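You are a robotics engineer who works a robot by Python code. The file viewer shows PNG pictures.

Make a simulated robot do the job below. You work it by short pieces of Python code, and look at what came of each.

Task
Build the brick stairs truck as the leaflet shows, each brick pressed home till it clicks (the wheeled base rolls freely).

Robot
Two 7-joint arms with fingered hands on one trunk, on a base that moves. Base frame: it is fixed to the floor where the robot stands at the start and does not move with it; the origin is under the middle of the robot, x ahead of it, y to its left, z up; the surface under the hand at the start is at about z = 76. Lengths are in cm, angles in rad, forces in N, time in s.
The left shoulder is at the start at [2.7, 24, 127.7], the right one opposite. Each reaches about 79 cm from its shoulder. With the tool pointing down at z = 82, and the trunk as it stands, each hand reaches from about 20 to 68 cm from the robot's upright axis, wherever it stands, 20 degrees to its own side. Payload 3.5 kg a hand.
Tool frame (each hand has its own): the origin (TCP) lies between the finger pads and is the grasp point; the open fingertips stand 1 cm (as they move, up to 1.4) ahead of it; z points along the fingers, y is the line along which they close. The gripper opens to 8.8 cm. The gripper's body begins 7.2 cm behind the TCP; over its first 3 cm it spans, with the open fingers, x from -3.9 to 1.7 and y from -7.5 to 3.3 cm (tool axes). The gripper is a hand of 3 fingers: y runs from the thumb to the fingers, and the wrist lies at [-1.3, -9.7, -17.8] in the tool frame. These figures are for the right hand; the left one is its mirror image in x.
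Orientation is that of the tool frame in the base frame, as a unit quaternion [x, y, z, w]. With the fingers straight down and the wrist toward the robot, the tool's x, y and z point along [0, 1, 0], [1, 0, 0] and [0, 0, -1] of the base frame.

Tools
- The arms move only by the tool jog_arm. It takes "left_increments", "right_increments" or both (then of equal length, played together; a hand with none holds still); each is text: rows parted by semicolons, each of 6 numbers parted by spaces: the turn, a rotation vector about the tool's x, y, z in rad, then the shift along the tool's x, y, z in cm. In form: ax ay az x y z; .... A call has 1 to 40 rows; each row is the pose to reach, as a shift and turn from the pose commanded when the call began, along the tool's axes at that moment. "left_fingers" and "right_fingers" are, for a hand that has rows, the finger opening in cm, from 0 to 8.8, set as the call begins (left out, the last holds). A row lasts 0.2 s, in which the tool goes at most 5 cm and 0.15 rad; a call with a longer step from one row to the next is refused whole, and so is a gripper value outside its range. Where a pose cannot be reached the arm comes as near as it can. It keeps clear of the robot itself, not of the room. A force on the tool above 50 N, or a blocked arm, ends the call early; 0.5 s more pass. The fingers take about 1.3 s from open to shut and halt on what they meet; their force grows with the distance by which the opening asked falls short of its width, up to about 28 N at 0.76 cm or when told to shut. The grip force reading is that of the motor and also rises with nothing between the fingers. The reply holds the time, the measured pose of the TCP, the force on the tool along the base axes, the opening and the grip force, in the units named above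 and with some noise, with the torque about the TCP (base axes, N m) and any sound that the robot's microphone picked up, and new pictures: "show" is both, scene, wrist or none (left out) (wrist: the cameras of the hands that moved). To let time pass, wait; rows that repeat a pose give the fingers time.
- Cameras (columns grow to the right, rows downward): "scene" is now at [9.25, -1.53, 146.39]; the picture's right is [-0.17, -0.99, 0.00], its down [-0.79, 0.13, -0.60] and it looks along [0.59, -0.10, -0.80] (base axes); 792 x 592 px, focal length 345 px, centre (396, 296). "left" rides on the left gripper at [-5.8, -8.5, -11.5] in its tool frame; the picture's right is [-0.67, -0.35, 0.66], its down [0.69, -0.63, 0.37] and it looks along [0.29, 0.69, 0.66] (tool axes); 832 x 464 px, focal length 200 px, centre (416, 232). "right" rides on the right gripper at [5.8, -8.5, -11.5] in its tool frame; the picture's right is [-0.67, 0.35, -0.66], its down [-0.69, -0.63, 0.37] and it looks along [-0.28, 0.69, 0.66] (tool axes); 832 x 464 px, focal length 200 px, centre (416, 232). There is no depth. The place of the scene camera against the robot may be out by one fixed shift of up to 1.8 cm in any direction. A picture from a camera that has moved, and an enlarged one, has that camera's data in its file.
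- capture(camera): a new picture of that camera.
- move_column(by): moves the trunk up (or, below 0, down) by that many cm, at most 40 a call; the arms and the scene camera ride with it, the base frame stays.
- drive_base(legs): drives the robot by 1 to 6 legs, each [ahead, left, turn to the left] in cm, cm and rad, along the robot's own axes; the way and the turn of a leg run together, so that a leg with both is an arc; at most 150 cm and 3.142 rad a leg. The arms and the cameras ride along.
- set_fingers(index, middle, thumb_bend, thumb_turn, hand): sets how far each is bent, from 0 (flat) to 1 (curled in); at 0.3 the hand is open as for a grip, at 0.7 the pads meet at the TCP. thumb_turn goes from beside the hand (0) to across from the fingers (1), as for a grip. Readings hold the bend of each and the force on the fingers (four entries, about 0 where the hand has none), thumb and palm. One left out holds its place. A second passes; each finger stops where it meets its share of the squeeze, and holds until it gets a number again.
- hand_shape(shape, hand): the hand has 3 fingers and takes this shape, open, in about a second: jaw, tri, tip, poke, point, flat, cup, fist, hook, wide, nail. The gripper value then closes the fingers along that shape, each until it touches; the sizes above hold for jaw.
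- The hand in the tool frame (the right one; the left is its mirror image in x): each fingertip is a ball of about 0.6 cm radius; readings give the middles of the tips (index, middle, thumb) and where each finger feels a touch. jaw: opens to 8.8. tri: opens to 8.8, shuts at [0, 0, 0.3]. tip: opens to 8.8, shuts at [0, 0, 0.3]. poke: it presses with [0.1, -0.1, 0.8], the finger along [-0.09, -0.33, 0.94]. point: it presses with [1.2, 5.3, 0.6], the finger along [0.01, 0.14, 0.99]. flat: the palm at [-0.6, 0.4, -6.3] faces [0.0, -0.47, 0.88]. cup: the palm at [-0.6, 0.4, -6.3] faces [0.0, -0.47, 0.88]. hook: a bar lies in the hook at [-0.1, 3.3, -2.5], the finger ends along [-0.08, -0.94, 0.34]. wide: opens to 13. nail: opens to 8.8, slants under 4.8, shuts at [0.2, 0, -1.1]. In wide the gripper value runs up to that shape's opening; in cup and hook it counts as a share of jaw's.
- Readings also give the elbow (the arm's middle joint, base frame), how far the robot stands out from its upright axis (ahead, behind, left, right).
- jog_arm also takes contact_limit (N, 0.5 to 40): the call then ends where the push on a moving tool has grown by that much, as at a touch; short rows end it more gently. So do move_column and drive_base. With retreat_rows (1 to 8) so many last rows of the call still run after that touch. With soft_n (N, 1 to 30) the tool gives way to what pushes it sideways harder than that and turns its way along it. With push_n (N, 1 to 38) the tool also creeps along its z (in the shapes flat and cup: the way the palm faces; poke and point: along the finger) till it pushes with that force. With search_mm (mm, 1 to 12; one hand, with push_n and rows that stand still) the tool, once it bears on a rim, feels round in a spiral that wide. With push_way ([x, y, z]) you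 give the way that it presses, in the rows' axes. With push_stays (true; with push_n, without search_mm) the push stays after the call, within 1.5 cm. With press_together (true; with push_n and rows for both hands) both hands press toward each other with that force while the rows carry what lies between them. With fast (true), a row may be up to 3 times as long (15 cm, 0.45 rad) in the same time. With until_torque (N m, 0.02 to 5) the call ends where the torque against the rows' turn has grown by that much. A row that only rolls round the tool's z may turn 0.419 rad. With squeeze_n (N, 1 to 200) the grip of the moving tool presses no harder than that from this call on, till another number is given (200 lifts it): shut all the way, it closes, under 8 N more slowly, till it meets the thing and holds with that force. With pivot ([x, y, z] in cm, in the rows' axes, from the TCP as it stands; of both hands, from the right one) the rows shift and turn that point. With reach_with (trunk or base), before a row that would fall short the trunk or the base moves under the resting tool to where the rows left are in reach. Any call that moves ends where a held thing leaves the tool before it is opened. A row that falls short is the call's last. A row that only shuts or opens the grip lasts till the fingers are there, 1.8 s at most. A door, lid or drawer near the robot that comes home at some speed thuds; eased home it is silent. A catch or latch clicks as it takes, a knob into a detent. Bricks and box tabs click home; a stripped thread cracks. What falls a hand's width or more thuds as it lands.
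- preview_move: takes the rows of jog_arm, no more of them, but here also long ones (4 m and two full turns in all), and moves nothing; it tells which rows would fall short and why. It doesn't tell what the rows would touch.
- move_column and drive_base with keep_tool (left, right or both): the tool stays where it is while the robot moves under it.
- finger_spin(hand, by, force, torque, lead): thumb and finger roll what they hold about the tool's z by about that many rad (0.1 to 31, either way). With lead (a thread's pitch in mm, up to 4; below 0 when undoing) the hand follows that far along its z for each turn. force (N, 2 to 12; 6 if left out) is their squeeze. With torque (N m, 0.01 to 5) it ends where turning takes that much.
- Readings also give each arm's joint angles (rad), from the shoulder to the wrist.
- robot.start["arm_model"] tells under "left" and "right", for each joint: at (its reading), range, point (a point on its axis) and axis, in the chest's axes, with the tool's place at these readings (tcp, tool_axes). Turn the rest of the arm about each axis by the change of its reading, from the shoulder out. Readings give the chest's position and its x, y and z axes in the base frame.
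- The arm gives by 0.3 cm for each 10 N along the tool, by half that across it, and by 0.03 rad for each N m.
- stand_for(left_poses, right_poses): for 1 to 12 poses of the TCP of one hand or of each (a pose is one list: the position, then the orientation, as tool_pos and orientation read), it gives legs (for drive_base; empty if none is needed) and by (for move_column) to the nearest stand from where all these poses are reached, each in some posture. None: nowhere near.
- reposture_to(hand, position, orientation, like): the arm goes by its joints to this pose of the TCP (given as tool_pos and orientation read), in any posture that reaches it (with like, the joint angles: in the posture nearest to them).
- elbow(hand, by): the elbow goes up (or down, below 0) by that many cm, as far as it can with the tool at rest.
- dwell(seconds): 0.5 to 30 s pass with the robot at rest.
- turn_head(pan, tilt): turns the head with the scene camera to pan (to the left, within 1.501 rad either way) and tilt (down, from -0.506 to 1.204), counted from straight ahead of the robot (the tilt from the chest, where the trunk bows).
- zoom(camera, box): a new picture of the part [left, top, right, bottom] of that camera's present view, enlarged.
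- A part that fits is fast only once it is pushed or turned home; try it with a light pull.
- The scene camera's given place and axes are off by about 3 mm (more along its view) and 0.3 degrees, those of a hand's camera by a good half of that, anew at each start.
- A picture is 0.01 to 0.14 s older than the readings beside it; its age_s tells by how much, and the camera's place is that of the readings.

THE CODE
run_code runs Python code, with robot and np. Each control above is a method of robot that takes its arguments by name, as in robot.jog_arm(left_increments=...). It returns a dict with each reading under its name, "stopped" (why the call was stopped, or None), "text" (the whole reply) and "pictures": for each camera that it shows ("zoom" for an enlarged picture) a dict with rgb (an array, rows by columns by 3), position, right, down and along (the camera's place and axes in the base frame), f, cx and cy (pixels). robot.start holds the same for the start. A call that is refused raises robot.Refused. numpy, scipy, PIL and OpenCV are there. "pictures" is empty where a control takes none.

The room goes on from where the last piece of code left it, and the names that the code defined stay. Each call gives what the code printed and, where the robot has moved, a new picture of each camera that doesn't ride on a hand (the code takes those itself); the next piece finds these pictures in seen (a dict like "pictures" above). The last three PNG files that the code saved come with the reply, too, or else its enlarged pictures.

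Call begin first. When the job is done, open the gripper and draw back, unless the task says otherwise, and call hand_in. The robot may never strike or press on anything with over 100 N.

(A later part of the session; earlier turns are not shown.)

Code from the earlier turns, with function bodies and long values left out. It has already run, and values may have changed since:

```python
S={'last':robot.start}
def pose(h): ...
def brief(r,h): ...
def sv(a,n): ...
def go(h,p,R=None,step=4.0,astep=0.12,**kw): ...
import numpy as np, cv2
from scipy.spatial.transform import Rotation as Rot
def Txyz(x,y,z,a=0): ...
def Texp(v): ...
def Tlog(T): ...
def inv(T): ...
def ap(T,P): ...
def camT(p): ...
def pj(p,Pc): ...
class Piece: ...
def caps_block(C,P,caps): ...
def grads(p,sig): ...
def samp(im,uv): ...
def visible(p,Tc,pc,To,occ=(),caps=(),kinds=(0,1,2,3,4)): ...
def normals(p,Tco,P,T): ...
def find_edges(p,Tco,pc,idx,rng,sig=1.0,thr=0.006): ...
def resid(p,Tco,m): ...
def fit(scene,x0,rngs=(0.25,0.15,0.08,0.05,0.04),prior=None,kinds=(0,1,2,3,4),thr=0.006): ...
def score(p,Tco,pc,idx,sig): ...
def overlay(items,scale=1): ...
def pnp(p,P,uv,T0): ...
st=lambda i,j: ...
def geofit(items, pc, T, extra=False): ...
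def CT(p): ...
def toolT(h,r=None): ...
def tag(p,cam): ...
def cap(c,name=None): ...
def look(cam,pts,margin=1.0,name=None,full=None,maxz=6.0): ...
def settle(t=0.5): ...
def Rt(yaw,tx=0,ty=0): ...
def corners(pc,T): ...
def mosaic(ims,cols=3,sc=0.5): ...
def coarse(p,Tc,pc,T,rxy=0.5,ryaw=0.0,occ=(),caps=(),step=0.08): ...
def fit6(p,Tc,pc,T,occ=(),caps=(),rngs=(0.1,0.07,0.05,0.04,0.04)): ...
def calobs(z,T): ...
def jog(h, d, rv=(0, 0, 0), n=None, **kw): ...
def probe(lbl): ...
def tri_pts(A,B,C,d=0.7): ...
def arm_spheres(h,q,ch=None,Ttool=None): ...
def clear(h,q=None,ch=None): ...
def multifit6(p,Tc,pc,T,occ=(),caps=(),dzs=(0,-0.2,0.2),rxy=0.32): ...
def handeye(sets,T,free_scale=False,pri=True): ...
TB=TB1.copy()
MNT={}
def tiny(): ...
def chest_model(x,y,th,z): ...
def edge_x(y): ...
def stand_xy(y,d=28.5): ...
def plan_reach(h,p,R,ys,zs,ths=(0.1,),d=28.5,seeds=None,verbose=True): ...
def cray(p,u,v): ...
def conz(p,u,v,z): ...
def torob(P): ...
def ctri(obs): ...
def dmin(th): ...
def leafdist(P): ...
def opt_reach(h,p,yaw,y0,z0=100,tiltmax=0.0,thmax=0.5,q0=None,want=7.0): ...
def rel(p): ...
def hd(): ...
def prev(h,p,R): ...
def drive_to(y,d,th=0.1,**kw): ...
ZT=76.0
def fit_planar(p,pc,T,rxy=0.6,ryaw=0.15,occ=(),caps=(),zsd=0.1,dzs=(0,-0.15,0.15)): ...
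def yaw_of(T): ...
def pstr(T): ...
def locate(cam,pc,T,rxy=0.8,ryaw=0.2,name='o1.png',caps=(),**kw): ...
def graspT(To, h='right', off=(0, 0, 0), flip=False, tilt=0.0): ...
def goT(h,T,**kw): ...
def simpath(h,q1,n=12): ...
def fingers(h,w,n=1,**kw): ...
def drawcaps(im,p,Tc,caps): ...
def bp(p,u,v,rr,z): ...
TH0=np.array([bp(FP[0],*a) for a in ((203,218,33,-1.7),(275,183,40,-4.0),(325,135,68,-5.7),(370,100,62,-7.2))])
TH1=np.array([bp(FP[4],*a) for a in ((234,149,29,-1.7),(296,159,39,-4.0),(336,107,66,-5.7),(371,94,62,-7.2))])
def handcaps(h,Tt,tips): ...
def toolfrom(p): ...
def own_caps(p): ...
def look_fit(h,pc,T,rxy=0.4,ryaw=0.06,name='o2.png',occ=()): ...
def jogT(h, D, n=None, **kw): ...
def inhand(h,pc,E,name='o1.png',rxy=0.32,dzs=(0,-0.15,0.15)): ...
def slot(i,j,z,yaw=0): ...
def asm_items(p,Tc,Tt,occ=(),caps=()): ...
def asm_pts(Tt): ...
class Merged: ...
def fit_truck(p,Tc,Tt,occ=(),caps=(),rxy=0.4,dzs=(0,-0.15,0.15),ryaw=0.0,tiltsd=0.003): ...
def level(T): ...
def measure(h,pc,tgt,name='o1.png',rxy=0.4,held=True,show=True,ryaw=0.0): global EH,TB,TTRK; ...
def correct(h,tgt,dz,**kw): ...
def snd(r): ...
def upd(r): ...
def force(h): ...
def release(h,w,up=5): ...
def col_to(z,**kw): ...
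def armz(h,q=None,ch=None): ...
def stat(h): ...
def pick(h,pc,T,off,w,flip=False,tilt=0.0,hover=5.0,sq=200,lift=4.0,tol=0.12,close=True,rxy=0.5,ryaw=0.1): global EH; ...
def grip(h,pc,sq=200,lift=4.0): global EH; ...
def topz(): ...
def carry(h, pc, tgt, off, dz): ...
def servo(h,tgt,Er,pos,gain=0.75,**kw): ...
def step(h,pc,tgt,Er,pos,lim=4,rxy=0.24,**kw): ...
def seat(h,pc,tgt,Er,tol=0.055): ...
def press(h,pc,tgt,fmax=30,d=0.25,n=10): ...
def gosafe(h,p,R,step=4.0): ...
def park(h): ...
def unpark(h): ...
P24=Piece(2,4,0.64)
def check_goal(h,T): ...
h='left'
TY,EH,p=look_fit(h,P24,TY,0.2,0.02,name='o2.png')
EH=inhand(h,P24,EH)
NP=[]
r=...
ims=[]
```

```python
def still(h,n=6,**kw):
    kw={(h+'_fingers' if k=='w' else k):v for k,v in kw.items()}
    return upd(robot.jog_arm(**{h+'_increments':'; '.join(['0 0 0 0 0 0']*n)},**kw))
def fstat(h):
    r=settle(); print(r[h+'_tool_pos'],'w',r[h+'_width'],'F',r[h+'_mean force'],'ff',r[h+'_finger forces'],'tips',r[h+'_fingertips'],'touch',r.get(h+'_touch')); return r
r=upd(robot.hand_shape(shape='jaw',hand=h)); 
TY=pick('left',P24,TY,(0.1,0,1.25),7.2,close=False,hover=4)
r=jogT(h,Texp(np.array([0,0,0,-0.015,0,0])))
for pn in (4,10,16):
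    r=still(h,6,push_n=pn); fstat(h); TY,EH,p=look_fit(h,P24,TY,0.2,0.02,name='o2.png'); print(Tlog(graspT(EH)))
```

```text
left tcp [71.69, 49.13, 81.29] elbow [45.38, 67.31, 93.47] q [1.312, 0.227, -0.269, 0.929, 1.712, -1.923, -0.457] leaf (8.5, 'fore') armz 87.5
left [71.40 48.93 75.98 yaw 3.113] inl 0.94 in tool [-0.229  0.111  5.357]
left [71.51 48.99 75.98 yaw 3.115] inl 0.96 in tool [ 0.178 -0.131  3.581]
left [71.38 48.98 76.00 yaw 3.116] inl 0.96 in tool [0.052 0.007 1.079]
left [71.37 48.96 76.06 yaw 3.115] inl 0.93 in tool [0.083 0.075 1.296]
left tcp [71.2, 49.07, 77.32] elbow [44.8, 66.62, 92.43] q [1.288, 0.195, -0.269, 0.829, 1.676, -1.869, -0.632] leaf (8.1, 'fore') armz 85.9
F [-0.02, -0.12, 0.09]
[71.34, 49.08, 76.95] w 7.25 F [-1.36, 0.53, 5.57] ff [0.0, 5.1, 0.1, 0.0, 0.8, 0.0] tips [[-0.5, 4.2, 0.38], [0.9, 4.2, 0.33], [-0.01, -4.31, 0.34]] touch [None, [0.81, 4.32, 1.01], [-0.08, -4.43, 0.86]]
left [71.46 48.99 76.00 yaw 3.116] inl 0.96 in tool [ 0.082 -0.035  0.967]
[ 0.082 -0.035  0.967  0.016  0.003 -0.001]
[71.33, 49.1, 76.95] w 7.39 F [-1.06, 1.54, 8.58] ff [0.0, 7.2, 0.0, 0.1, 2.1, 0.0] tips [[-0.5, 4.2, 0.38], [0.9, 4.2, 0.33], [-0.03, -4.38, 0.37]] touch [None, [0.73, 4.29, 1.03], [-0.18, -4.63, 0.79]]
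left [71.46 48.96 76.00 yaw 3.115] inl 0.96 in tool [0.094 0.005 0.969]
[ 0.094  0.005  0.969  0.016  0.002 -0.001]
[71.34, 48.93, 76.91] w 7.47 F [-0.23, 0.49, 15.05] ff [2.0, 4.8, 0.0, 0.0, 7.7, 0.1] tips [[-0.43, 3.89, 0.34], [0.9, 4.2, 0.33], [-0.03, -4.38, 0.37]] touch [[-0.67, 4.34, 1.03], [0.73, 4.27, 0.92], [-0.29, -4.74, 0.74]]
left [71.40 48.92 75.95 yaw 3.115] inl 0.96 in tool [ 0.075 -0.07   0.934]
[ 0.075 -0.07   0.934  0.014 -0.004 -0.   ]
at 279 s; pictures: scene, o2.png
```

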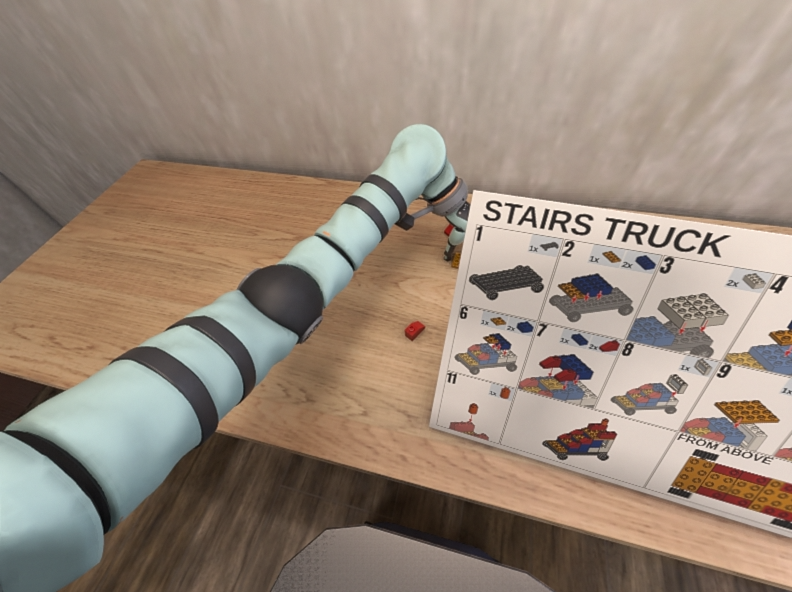

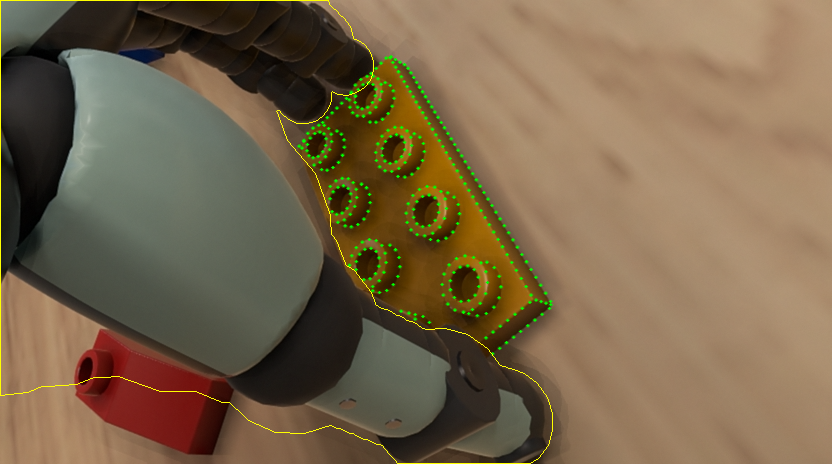

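```python
r=still(h,6,w=0,squeeze_n=7,push_n=8); fstat(h)
EH=inhand(h,P24,EH)
for k in range(3):
    r=jog(h,[0,0,0.3]); fstat(h); 
    if S['last'][h+'_width']<5: break
    EH=inhand(h,P24,EH)
```

```text
[71.3, 49.08, 76.88] w 6.17 F [-0.36, 1.73, 8.02] ff [3.4, 2.1, 0.1, 0.0, 8.0, 0.0] tips [[-0.53, 3.51, 0.38], [0.88, 3.53, 0.26], [-0.01, -3.8, 0.19]] touch [[-0.55, 3.28, 0.44], [0.78, 3.25, 0.56], [-0.25, -3.84, 0.62]]
in hand [ 0.016 -0.023  0.012] [ 0.036 -0.117  0.909] inl 0.94 [0.021 0.036 0.044 0.006 0.007 0.003]
[71.34, 49.02, 76.95] w 6.01 F [-0.13, -0.27, 0.08] ff [3.9, 2.2, 0.0, 0.0, 6.2, 0.0] tips [[-0.53, 3.51, 0.38], [0.88, 3.53, 0.26], [-0.04, -3.62, 0.26]] touch [[-0.48, 3.25, 0.26], [0.81, 3.22, 0.38], [0.01, -3.16, 0.24]]
in hand [ 0.018 -0.066  0.005] [-0.005 -0.014  0.93 ] inl 0.94 [0.023 0.036 0.042 0.006 0.007 0.003]
[71.3, 49.02, 77.25] w 6.0 F [0.11, 0.02, 0.23] ff [4.0, 1.7, 0.1, 0.0, 5.9, 0.1] tips [[-0.41, 3.59, 0.31], [0.88, 3.53, 0.26], [-0.04, -3.62, 0.26]] touch [[-0.5, 3.17, 0.28], [0.86, 3.22, 0.47], [-0.01, -3.18, 0.23]]
in hand [ 0.025 -0.144  0.007] [-0.063 -0.011  0.933] inl 0.91 [0.025 0.036 0.042 0.006 0.007 0.003]
[71.36, 49.06, 77.41] w 6.0 F [0.1, 0.08, -0.26] ff [4.0, 1.7, 0.0, 0.0, 5.9, 0.0] tips [[-0.41, 3.59, 0.31], [0.88, 3.53, 0.26], [-0.04, -3.62, 0.26]] touch [[-0.5, 3.19, 0.27], [0.94, 3.25, 0.55], [0.01, -3.19, 0.28]]
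in hand [ 0.023 -0.145  0.007] [-0.058 -0.002  0.942] inl 0.91 [0.027 0.036 0.039 0.006 0.007 0.003]
at 285 s; pictures: scene, o1.png
```

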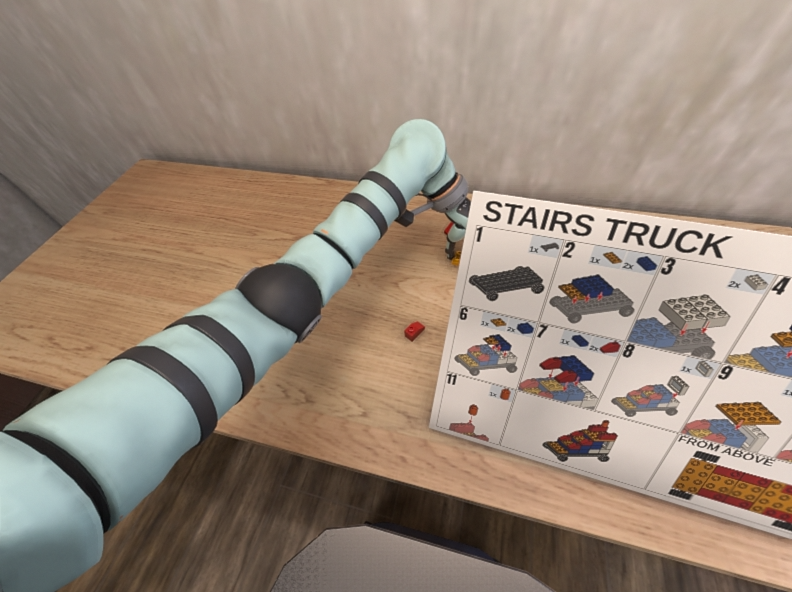

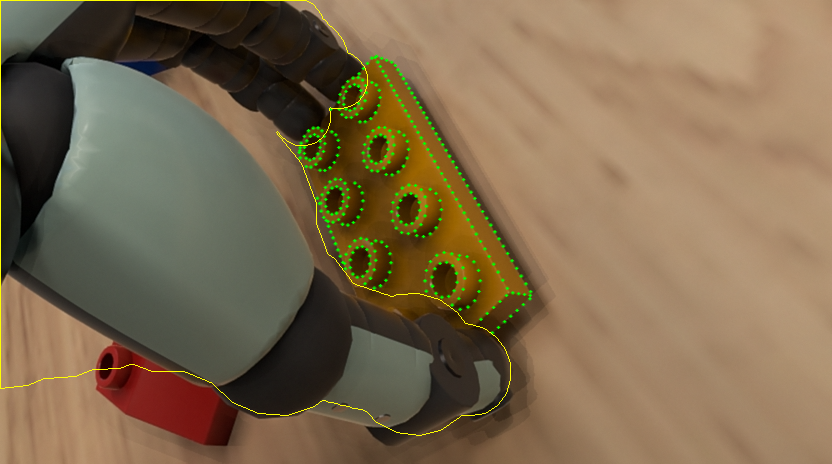

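```python
r=settle(10); EH=inhand(h,P24,EH,name=None); fstat(h)
r=jog(h,[0,0,1.0]); r=jog(h,[-3,2,0]); r=jog(h,[2,-1,0],n=1); r=jog(h,[-2,1,0],n=1); r=settle(5); EH=inhand(h,P24,EH); fstat(h); stat(h)
```

```text
in hand [ 0.036 -0.262  0.019] [-0.135 -0.015  0.914] inl 0.64 [0.036 0.048 0.051 0.007 0.009 0.005]
[71.36, 49.06, 77.4] w 5.81 F [0.02, 0.04, -0.33] ff [4.8, 1.2, 0.0, 0.1, 6.2, 0.1] tips [[-0.41, 3.59, 0.31], [0.91, 3.37, 0.31], [-0.04, -3.62, 0.26]] touch [[-0.47, 3.2, 0.25], [0.79, 3.12, 0.63], [0.05, -3.2, 0.28]]
in hand [ 0.03  -0.375  0.026] [-0.161  0.075  1.052] inl 0.82 [0.037 0.04  0.039 0.005 0.006 0.004]
[68.59, 51.08, 78.63] w 5.8 F [-0.11, -0.24, -0.24] ff [4.8, 1.0, 0.0, 0.0, 5.9, 0.1] tips [[-0.41, 3.59, 0.31], [0.91, 3.37, 0.31], [-0.04, -3.62, 0.26]] touch [[-0.52, 3.23, 0.22], [0.83, 3.0, 0.62], [0.01, -3.2, 0.31]]
left tcp [68.59, 51.08, 78.63] elbow [43.28, 69.84, 90.02] q [1.168, 0.269, -0.274, 1.101, 1.777, -1.983, -0.463] leaf (5.9, 'fing') armz 83.9
at 303 s; pictures: scene, o1.png
```

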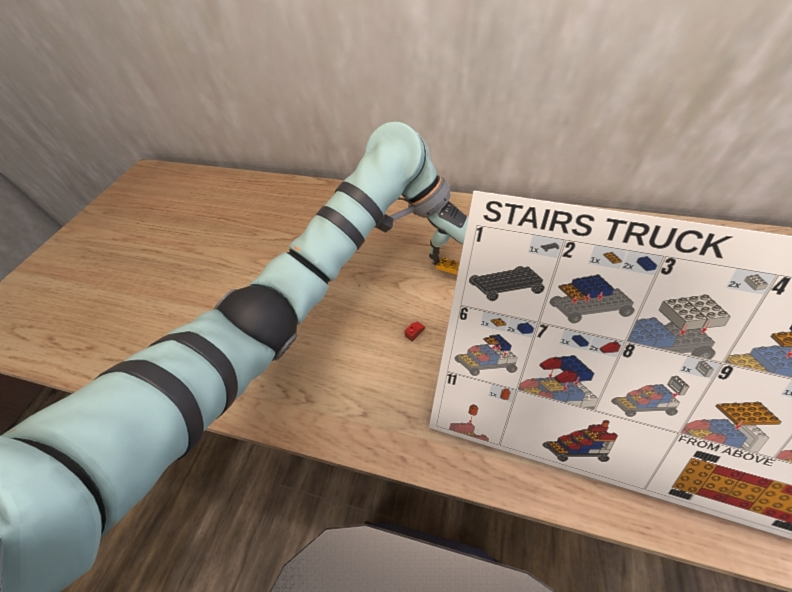

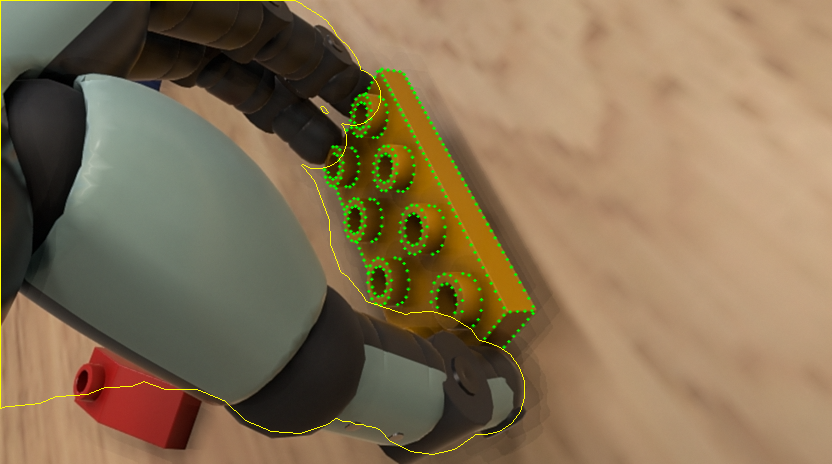

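```python
r=go(h,[64,68,78.6],pose(h)[1]); print(r[h+'_width'],r[h+'_finger forces'])
r=jog(h,[0,0,-1.8],n=4,contact_limit=2.5); print(r['stopped'],r[h+'_tool_pos'])
r=fingers(h,7.4); r=settle(); r=jog(h,[0,0,4.5]); settle(); stat(h)
Tg=toolT(h)@Texp(np.array([0,0,5.4,0,0,0])); Tg=Txyz(Tg[0,3],Tg[1,3],ZT,yaw_of(TY))
TY,E,p=look_fit(h,P24,Tg,0.9,0.2,name='o2.png')
```

```text
5.8 [4.9, 1.1, 0.0, 0.0, 6.0, 0.1]
stopped in row 4 (left hand): the force on the tool changed by as much as was asked; the commanded pose now lies on the row's line, as far along as the tool got [63.63, 68.0, 77.57]
left tcp [63.65, 68.13, 82.08] elbow [38.23, 82.11, 90.46] q [0.988, 0.681, -0.202, 1.375, 2.224, -2.206, -0.377] leaf (13.0, 'fing') armz 84.4
left [62.86 68.51 75.95 yaw -3.080] inl 0.67 in tool [-0.722 -0.733  6.117]
at 309 s; pictures: scene, o2.png
```

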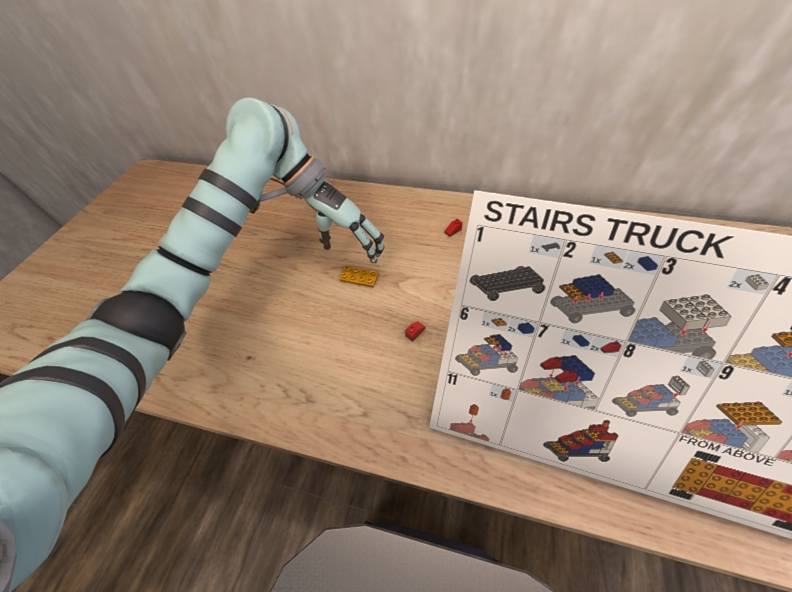

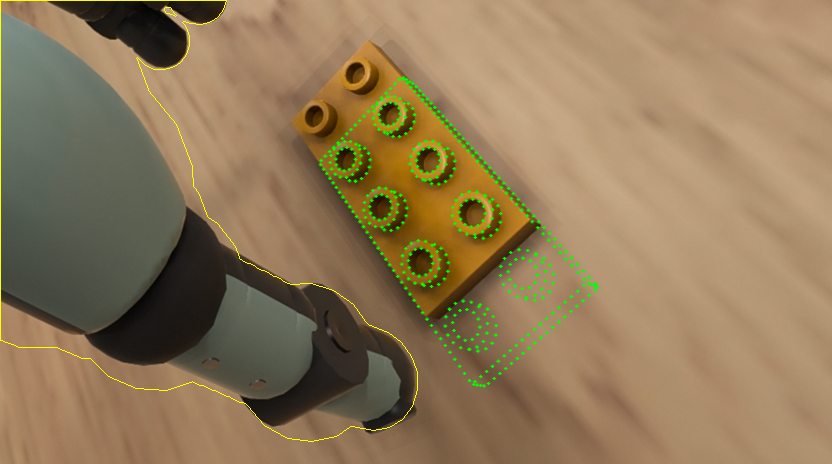

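```python
TY,E,p=look_fit(h,P24,TY@Txyz(0,1.6,0),0.5,0.05,name=None)
hc0=handcaps
def handcaps(h,Tt,tips):
    tips=np.array(tips); m=np.array([1 if h=='right' else -1,1,1])
    if tips[1][2]>-2: return hc0(h,Tt,tips)
    tp=tips*m; out=[]; t=tp[2]; sl=np.clip((0.2-t[2])/1.3,0,1)
    k=(-t[1]+1.55*sl-1.35)/(4.48-1.35); J=TH1+(TH0-TH1)*k; J[0,2]=t[2]-1.9+1.2*sl
    out+=[(t,t,0.66),(t,J[0,:3],0.68),(J[0,:3],J[0,:3],J[0,3]+0.08),(J[0,:3],J[1,:3],0.8),(J[1,:3],J[1,:3],J[1,3]+.1),((J[1,:3]+J[2,:3])/2,J[2,:3],1.25),(J[2,:3],J[3,:3],J[2,3]+0.05),(J[3,:3],np.array([-1,-3,-12]),2.0)]
    t=tp[0]; j1=t+[0.2,0.7+0.9*sl,-1.5+0.7*sl]; j2=np.array([0.6,3.2+0.5*t[1],-4.2])
    out+=[(t,t,0.66),(t,j1,0.72),(j1,j2,0.9),(tp[1],tp[1]+[0,1.5,1.2],0.8)]
    return [(ap(Tt,a*m),ap(Tt,b*m),r) for a,b,r in out]
P42=Piece(4,2,0.64)
TY2=TY@Txyz(0,0,0,np.pi/2); print(pstr(TY2))   # y axis across the plate's width, pointing away from the robot
r=jog(h,[0,0,2]); r=upd(robot.hand_shape(shape='nail',hand=h))
Tg=graspT(TY2,off=(0,0,5)); print(pstr(Tg)); 
if check_goal(h,graspT(TY2,off=(0,0,0))):
    goT(h,Tg,left_fingers=4.3); settle(); stat(h)
    TY2,E,p=look_fit(h,P42,TY2,0.5,0.05,name='o2.png')
```

```text
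left [62.96 66.91 75.95 yaw -3.080] inl 0.96 in tool [-0.585  0.864  6.138]
[62.96 66.91 75.95 yaw -1.510]
[62.96 66.91 80.95 yaw 1.632]
goal: ik err 0.00 (9.1, 'cam') armz 75.6 [ 0.63  0.52 -0.26  1.95  0.92 -1.86  1.12] every row is in reach
left tcp [63.09, 66.96, 80.63] elbow [32.23, 80.9, 83.65] q [0.719, 0.571, -0.239, 2.002, 1.094, -2.039, 1.244] leaf (9.2, 'cam') armz 77.7
left [62.97 67.24 75.92 yaw -1.509] inl 0.93 in tool [0.222 0.019 4.77 ]
at 315 s; pictures: scene, o2.png
```

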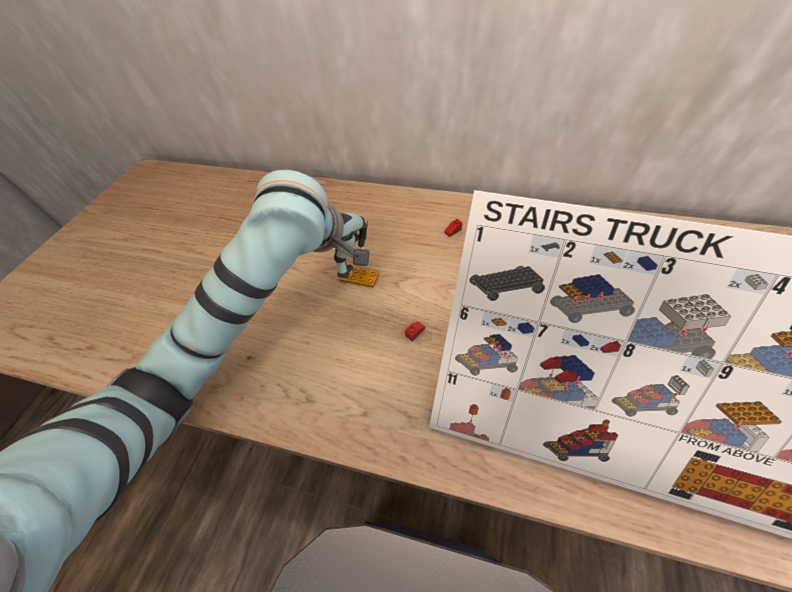

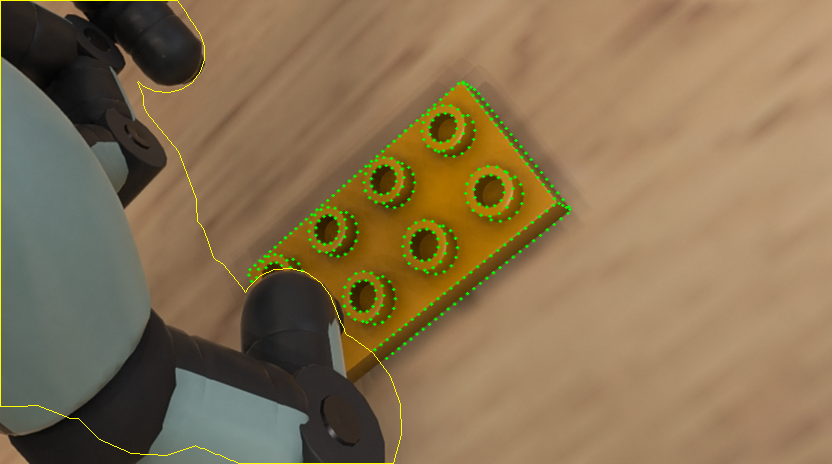

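```python
def lift_elbow(h,zmin=95,zto=100):
    z=S['last'][h+'_elbow'][2]
    if z<zmin:
        r=upd(robot.elbow(hand=h,by=float(zto-z))); stat(h)
lift_elbow(h,95,102)
def nail_down(h,pc,T,flip=False,off=(0,0),z0=0.25):
    global EH
    G_=lambda E,z: graspT(E,h,(off[0],off[1],z),flip)
    settle(); T,E,p=look_fit(h,pc,T,0.5,0.05,name='o2.png')
    jogT(h,G_(E,2.0)); settle(); T,E,p=look_fit(h,pc,T,0.3,0.03,name='o2.png')
    for k in range(4):
        r=jogT(h,G_(E,z0),contact_limit=3); r=settle(); T,E,p=look_fit(h,pc,T,0.2,0.02,name='o2.png')
        if np.abs(G_(E,z0)[:2,3]).max()<0.12 or np.linalg.norm(r[h+'_mean force'])>1.5: break
    stat(h); r=still(h,6,push_n=3); fstat(h); T,EH,p=look_fit(h,pc,T,0.2,0.02,name='o2.png'); print(Tlog(G_(EH,0))); return T
TY2=nail_down(h,P42,TY2)
```

```text
left tcp [63.13, 66.99, 80.62] elbow [35.63, 90.41, 102.1] q [1.236, 1.182, -1.094, 2.032, 1.183, -1.419, 1.627] leaf (9.0, 'cam') armz 89.4
left [62.90 67.17 76.05 yaw -1.509] inl 0.93 in tool [ 0.164 -0.007  4.772]
left [63.02 67.14 75.98 yaw -1.511] inl 0.92 in tool [0.059 0.023 1.932]
left [62.94 67.20 76.03 yaw -1.509] inl 0.94 in tool [0.077 0.006 0.337]
left tcp [62.95, 67.04, 76.27] elbow [35.56, 89.62, 99.21] q [1.15, 1.131, -1.115, 1.977, 1.052, -1.349, 1.616] leaf (9.3, 'cam') armz 85.0
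[63.05, 67.01, 75.62] w 4.35 F [0.06, -0.17, 0.34] ff [0.5, 0.0, 0.0, 0.0, 0.0, 0.0] tips [[0.02, 2.81, -1.08], [0.63, -0.21, -3.99], [-0.01, -2.78, -1.13]] touch [[-0.35, 2.59, -0.46], None, None]
left [62.90 67.27 75.88 yaw -1.509] inl 0.95 in tool [ 0.034  0.029 -0.322]
[ 0.034  0.029 -0.322  0.001  0.001 -0.003]
at 321 s; pictures: scene, o2.png
```

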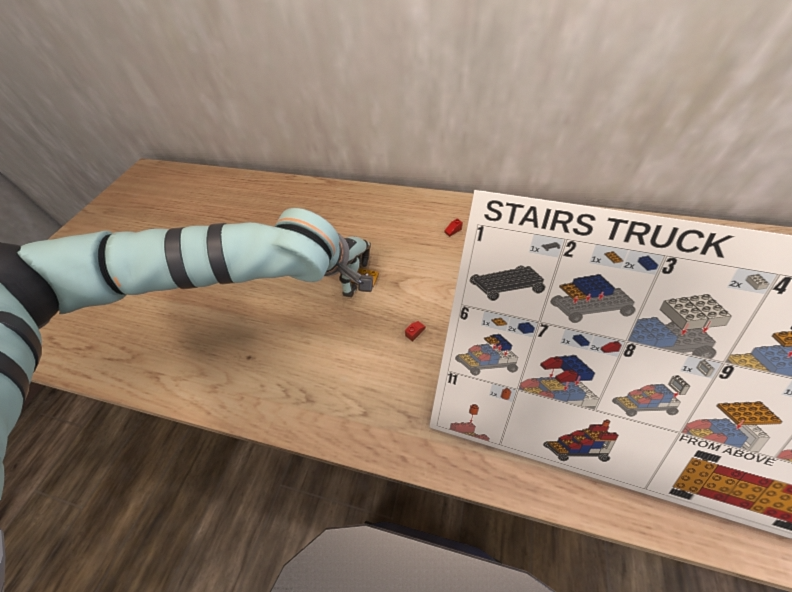

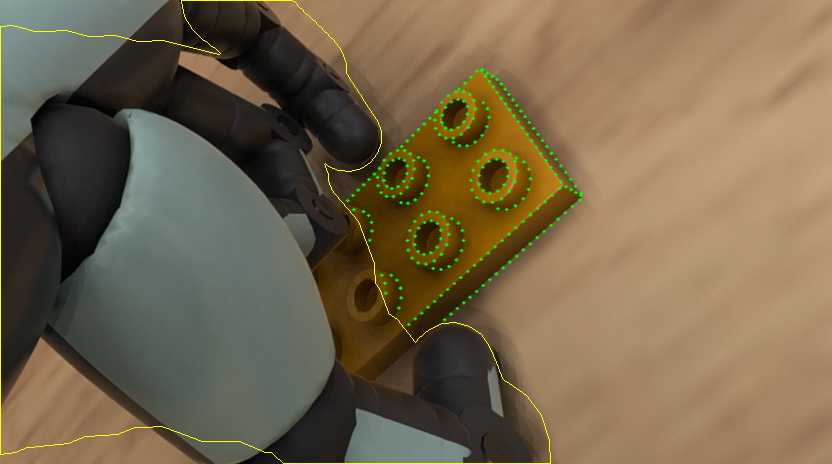

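```python
r=still(h,6,push_n=3); fstat(h)
r=still(h,6,w=0,squeeze_n=5,push_n=3); fstat(h)
r=jog(h,[0,0,0.8],n=1); fstat(h); EH=inhand(h,P42,EH)
settle(6); fstat(h); EH=inhand(h,P42,EH)
```

```text
[63.01, 67.12, 75.6] w 4.3 F [0.06, -0.38, 4.21] ff [3.0, 0.0, 0.0, 0.0, 1.3, 0.1] tips [[0.05, 2.65, -1.11], [0.63, -0.21, -3.99], [-0.01, -2.77, -1.09]] touch [[-0.34, 2.5, -0.37], None, [0.19, -2.38, -0.29]]
[63.08, 67.06, 75.44] w 2.69 F [-0.05, 0.33, 2.93] ff [8.2, 0.0, 0.0, 0.1, 6.7, 0.1] tips [[-0.3, 1.91, -1.11], [0.72, -0.34, -4.7], [-0.13, -2.06, -1.15]] touch [[-0.22, 1.55, -0.8], None, [-0.19, -1.76, -0.91]]
[62.95, 66.84, 76.21] w 2.64 F [0.18, -0.09, 0.2] ff [5.3, 0.0, 0.0, 0.0, 5.5, 0.0] tips [[-0.23, 1.74, -1.11], [0.72, -0.34, -4.7], [-0.13, -2.06, -1.15]] touch [[-0.07, 1.43, -0.82], None, [0.04, -1.75, -0.59]]
in hand [-0.095  0.094  0.017] [ 0.046 -0.062 -0.23 ] inl 0.92 [0.016 0.036 0.039 0.01  0.009 0.006]
[62.96, 66.84, 76.21] w 2.64 F [0.01, 0.19, -0.04] ff [5.2, 0.0, 0.0, 0.0, 5.4, 0.0] tips [[-0.23, 1.74, -1.11], [0.72, -0.34, -4.7], [-0.13, -2.06, -1.15]] touch [[-0.06, 1.49, -0.93], None, [0.19, -1.67, -0.58]]
in hand [-0.095  0.093  0.017] [ 0.043 -0.063 -0.229] inl 0.93 [0.014 0.031 0.042 0.009 0.009 0.005]
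at 333 s; pictures: scene, o1.png
```

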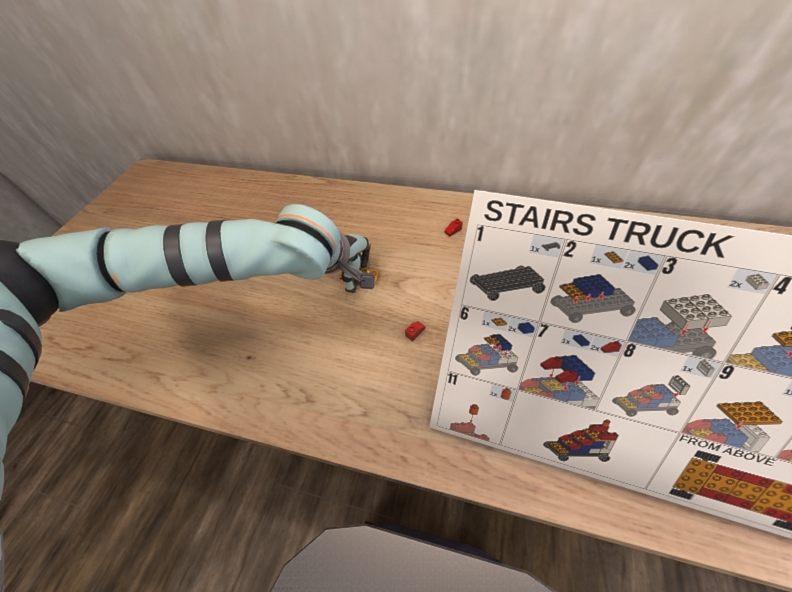

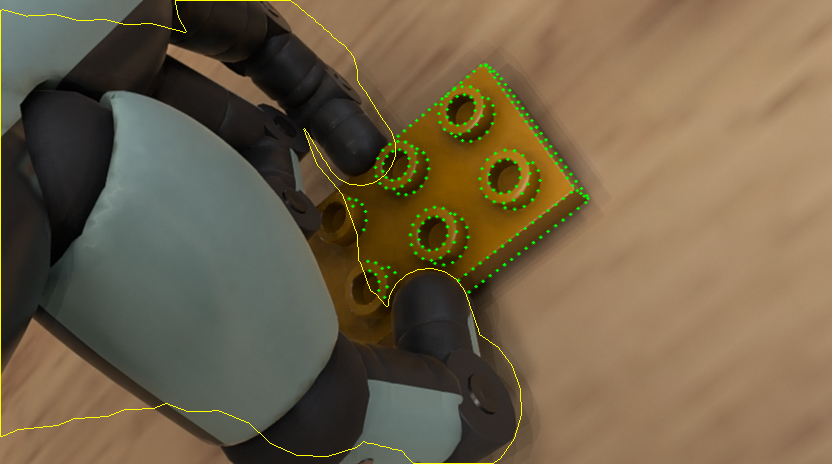

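```python
r=jog(h,[0,0,3.2],n=4); r=go(h,[60,70,90],pose(h)[1]); stat(h)
r=drive_to(42,54); print(r[h+'_width'],r[h+'_finger forces']); r=col_to(114); lift_elbow(h,99,104); stat(h)
r=drive_to(-50,54); print(r[h+'_width'],r[h+'_finger forces']); stat(h)
r=drive_to(-50,28); stat(h); stat('right')
r=upd(robot.turn_head(pan=0.35,tilt=0.75))
EH=inhand(h,P42,EH)
```

```text
left tcp [59.86, 69.41, 90.32] elbow [32.23, 92.59, 108.1] q [1.346, 1.4, -0.972, 2.185, 1.492, -1.522, 1.607] leaf (11.9, 'cam') armz 98.9
at [-19.34, 42.16, 0.103] edge 54.6 None
2.63 [5.0, 0.0, 0.0, 0.1, 5.1, 0.0]
chest [-17.62, 42.03, 114.61] None L [30.92, 70.03, 98.09] R [-6.05, -2.93, 65.64] [57.8, 27.4, 54.0, 50.0] (25.1, 'fing') (45.1, 'fing')
left tcp [30.92, 70.03, 98.09] elbow [1.48, 91.97, 114.78] q [1.229, 1.276, -0.965, 2.047, 1.457, -1.515, 1.52] leaf (25.1, 'fing') armz 200.0
at [-9.16, -48.15, 0.116] edge 53.2 None
2.63 [5.1, 0.1, 0.1, 0.1, 5.0, 0.0]
left tcp [40.25, -19.12, 98.28] elbow [10.56, 2.47, 114.99] q [1.23, 1.279, -0.963, 2.049, 1.459, -1.515, 1.522] leaf (25.2, 'fing') armz 200.0
at [16.97, -49.51, 0.097] edge 27.4 None
left tcp [67.16, -21.73, 98.22] elbow [37.93, 0.57, 114.96] q [1.23, 1.276, -0.965, 2.049, 1.459, -1.517, 1.522] leaf (16.8, 'fore') armz 106.7
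right tcp [29.73, -94.6, 65.6] elbow [0.8, -90.65, 105.01] q [-0.998, 0.675, 0.051, 1.965, 0.052, -0.304, 1.007] leaf (81.3, 'upper') armz 200.0
in hand [-0.116  0.168  0.031] [ 0.075 -0.044 -0.201] inl 0.92 [0.012 0.029 0.042 0.01  0.01  0.005]
at 347 s; pictures: scene, o1.png
```

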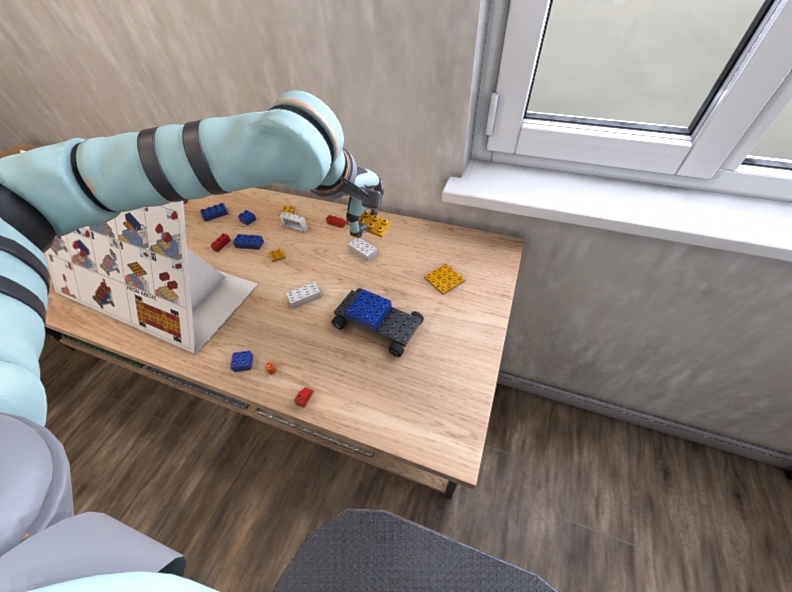

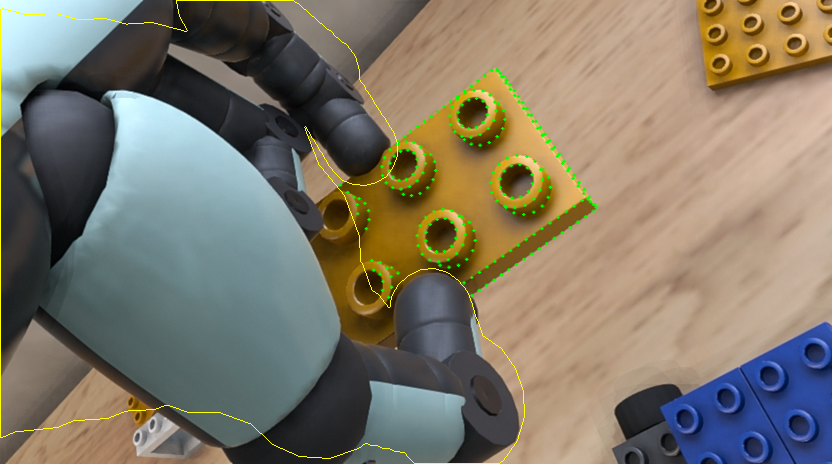

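```python
tgt=slot(3.5,1.5,1.92,-np.pi/2)
Tg=TB@tgt@Txyz(0,0,0.4)@inv(EH)
if check_goal(h,Tg):
    Tm=TB@tgt@Txyz(0,0,8)@inv(EH)
    p0,Ra=pose(h); Rb=Rot.from_matrix(Tm[:3,:3]); rv=(Ra.inv()*Rb).as_rotvec()
    for t in (0.33,0.66,1.0):
        go(h,p0+(Tm[:3,3]-p0)*t,Ra*Rot.from_rotvec(rv*t)); stat(h)
        if clear(h)[0]<4: break
    settle(); Er=measure(h,P42,tgt,rxy=0.56)
```

```text
goal: ik err 0.00 (10.2, 'fore') armz 90.0 [ 1.1   0.96 -1.1   1.31  2.38 -1.55 -0.79] every row is in reach
left tcp [65.93, -21.74, 94.97] elbow [36.63, 1.1, 113.2] q [1.096, 1.297, -0.888, 1.92, 1.71, -1.213, 0.642] leaf (14.6, 'fore') armz 104.0
left tcp [64.71, -21.5, 92.25] elbow [37.64, 0.24, 110.77] q [1.051, 1.196, -0.846, 1.696, 2.136, -1.365, -0.101] leaf (11.5, 'fore') armz 101.3
left tcp [63.46, -21.5, 88.79] elbow [41.03, -2.99, 107.99] q [1.098, 1.023, -0.899, 1.436, 2.436, -1.768, -0.546] leaf (10.5, 'fore') armz 97.6
err [ 0.16   0.098  7.965  0.03   0.001 -0.002] inl 0.87/0.63 truck [63.72 -22.96 78.58 yaw -1.643] hand [ 0.054 -0.079 -0.249]
at 352 s; pictures: scene, o1.png
```

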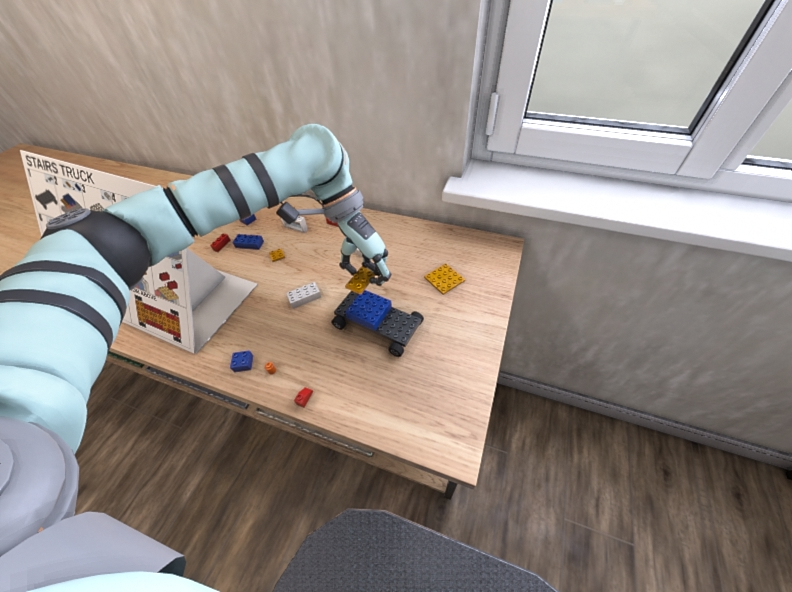

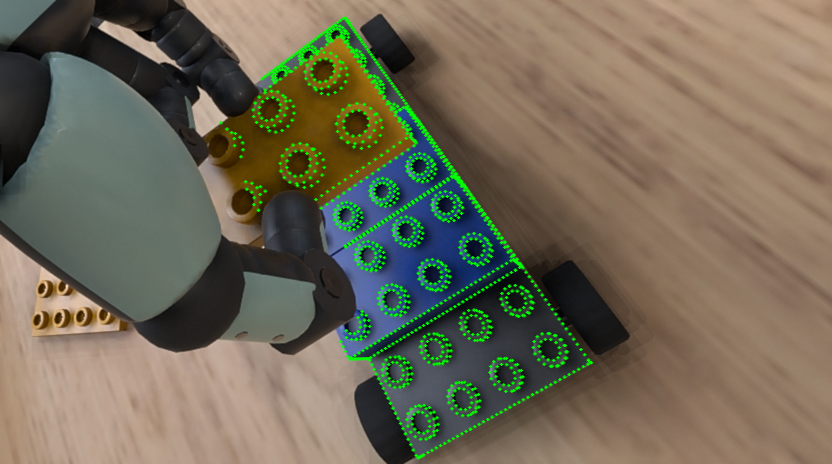

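```python
Er,F=step(h,P42,tgt,Er,(0,0,2.0),lim=2)
Er,F=step(h,P42,tgt,Er,(0,0,0.8),lim=2)
Er,F=step(h,P42,tgt,Er,(0,0,0.55),lim=2)
if F[2]<1: Er,F=step(h,P42,tgt,Er,(0,0,0.33),lim=1.5)
fstat(h); stat(h)
```

```text
F [0.03 0.03 0.13] err [ 0.068 -0.169  2.204 -0.01   0.005 -0.001] inl 0.89/0.67 truck [63.64 -22.83 78.59 yaw -1.642] hand [ 0.048 -0.104 -0.268]
F [-0.11 -0.28 -0.15] err [-0.089  0.157  0.798  0.004 -0.003 -0.001] inl 0.88/0.64 truck [63.72 -23.06 78.57 yaw -1.644] hand [ 0.044 -0.1   -0.275]
F [ 0.   -0.21 -0.11] err [-0.061 -0.036  0.51   0.     0.002 -0.003] inl 0.88/0.69 truck [63.68 -22.96 78.59 yaw -1.644] hand [ 0.045 -0.096 -0.274]
STOP stopped in row 1 (left hand): the force on the tool changed by as much as was asked; the commanded pose now lies on the row's line, as far along as the tool got
F [-0.34  0.39  2.73] err [ 0.005 -0.003  0.355  0.024  0.003  0.001] inl 0.90/0.64 truck [63.76 -23.02 78.43 yaw -1.644] hand [-0.004 -0.079 -0.305]
[63.61, -21.44, 81.16] w 2.61 F [-0.71, 0.08, 1.91] ff [5.7, 0.0, 0.1, 0.0, 5.9, 0.1] tips [[-0.23, 1.74, -1.11], [0.72, -0.34, -4.7], [-0.13, -2.06, -1.15]] touch [[-0.22, 1.44, -1.0], None, [-0.05, -1.73, -0.5]]
left tcp [63.61, -21.44, 81.16] elbow [41.35, -4.85, 103.93] q [1.002, 0.913, -0.913, 1.325, 2.265, -1.677, -0.668] leaf (10.5, 'fore') armz 90.1
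at 360 s; pictures: scene, o1.png
```

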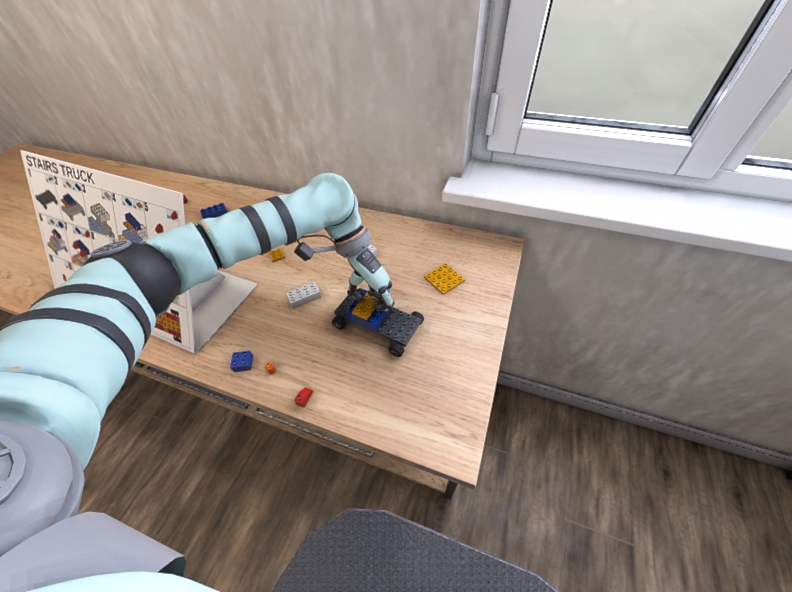

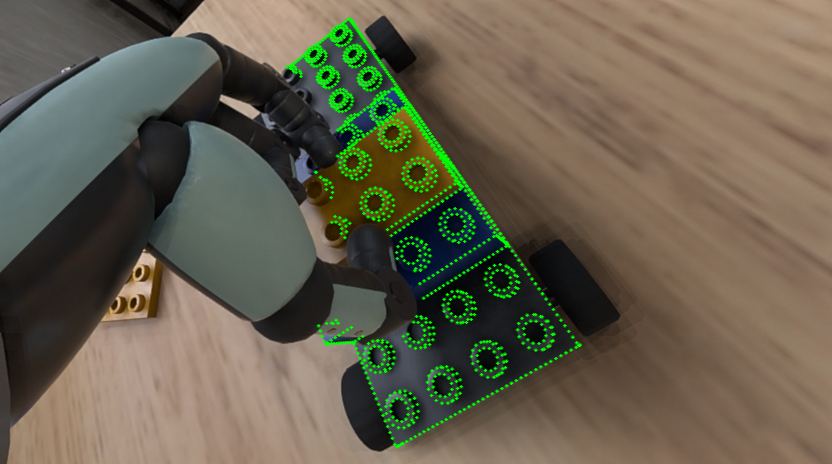

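```python
r=fingers(h,4.2); r=settle(); r=jog(h,[0,0,1.5],contact_limit=3); r=jog(h,[0,0,5]); r=upd(robot.hand_shape(shape='jaw',hand=h))
TP=TB@slot(3.5,1.5,1.92+0.33)
Tg=graspT(TP,off=(0.1,0,6))
p0,Ra=pose(h); Rb=Rot.from_matrix(Tg[:3,:3]); rv=(Ra.inv()*Rb).as_rotvec()
for t in (0.5,1.0):
    go(h,p0+(Tg[:3,3]-p0)*t,Ra*Rot.from_rotvec(rv*t)); stat(h)
TP=pick(h,P24,TP,(0.1,0,0.62),7.6,close=False,hover=4,rxy=0.4,ryaw=0.04)
```

```text
left tcp [63.86, -21.42, 87.41] elbow [35.82, 0.59, 108.32] q [0.916, 1.201, -0.846, 1.801, 1.836, -1.168, 0.098] leaf (11.4, 'fore') armz 96.5
left tcp [63.71, -21.67, 87.28] elbow [34.35, 0.88, 107.41] q [0.845, 1.208, -0.862, 2.091, 1.14, -1.318, 1.344] leaf (14.8, 'fore') armz 95.9
left tcp [63.95, -21.38, 85.9] elbow [34.05, 1.09, 106.66] q [0.824, 1.192, -0.873, 2.065, 1.1, -1.288, 1.318] leaf (14.5, 'fore') armz 94.5
left [63.62 -21.46 81.25 yaw -1.620] inl 0.27 in tool [-0.1   -0.406  4.646]
left [63.94 -21.30 81.10 yaw -1.679] inl 0.31 in tool [0.33  0.275 3.182]
left [63.70 -21.25 81.11 yaw -1.679] inl 0.38 in tool [ 0.104 -0.32   0.526]
left [63.64 -21.08 81.22 yaw -1.678] inl 0.32 in tool [ 0.079 -0.081  0.478]
left [63.68 -21.21 81.06 yaw -1.677] inl 0.32 in tool [0.179 0.166 0.787]
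left [63.64 -21.39 81.17 yaw -1.676] inl 0.32 in tool [ 0.035 -0.005  0.462]
left tcp [63.73, -21.37, 81.72] elbow [33.49, 0.59, 104.51] q [0.745, 1.147, -0.899, 2.007, 0.972, -1.18, 1.258] leaf (14.0, 'fore') armz 90.3
F [-0.16, -0.25, 0.12]
at 377 s; pictures: scene, o2.png
```

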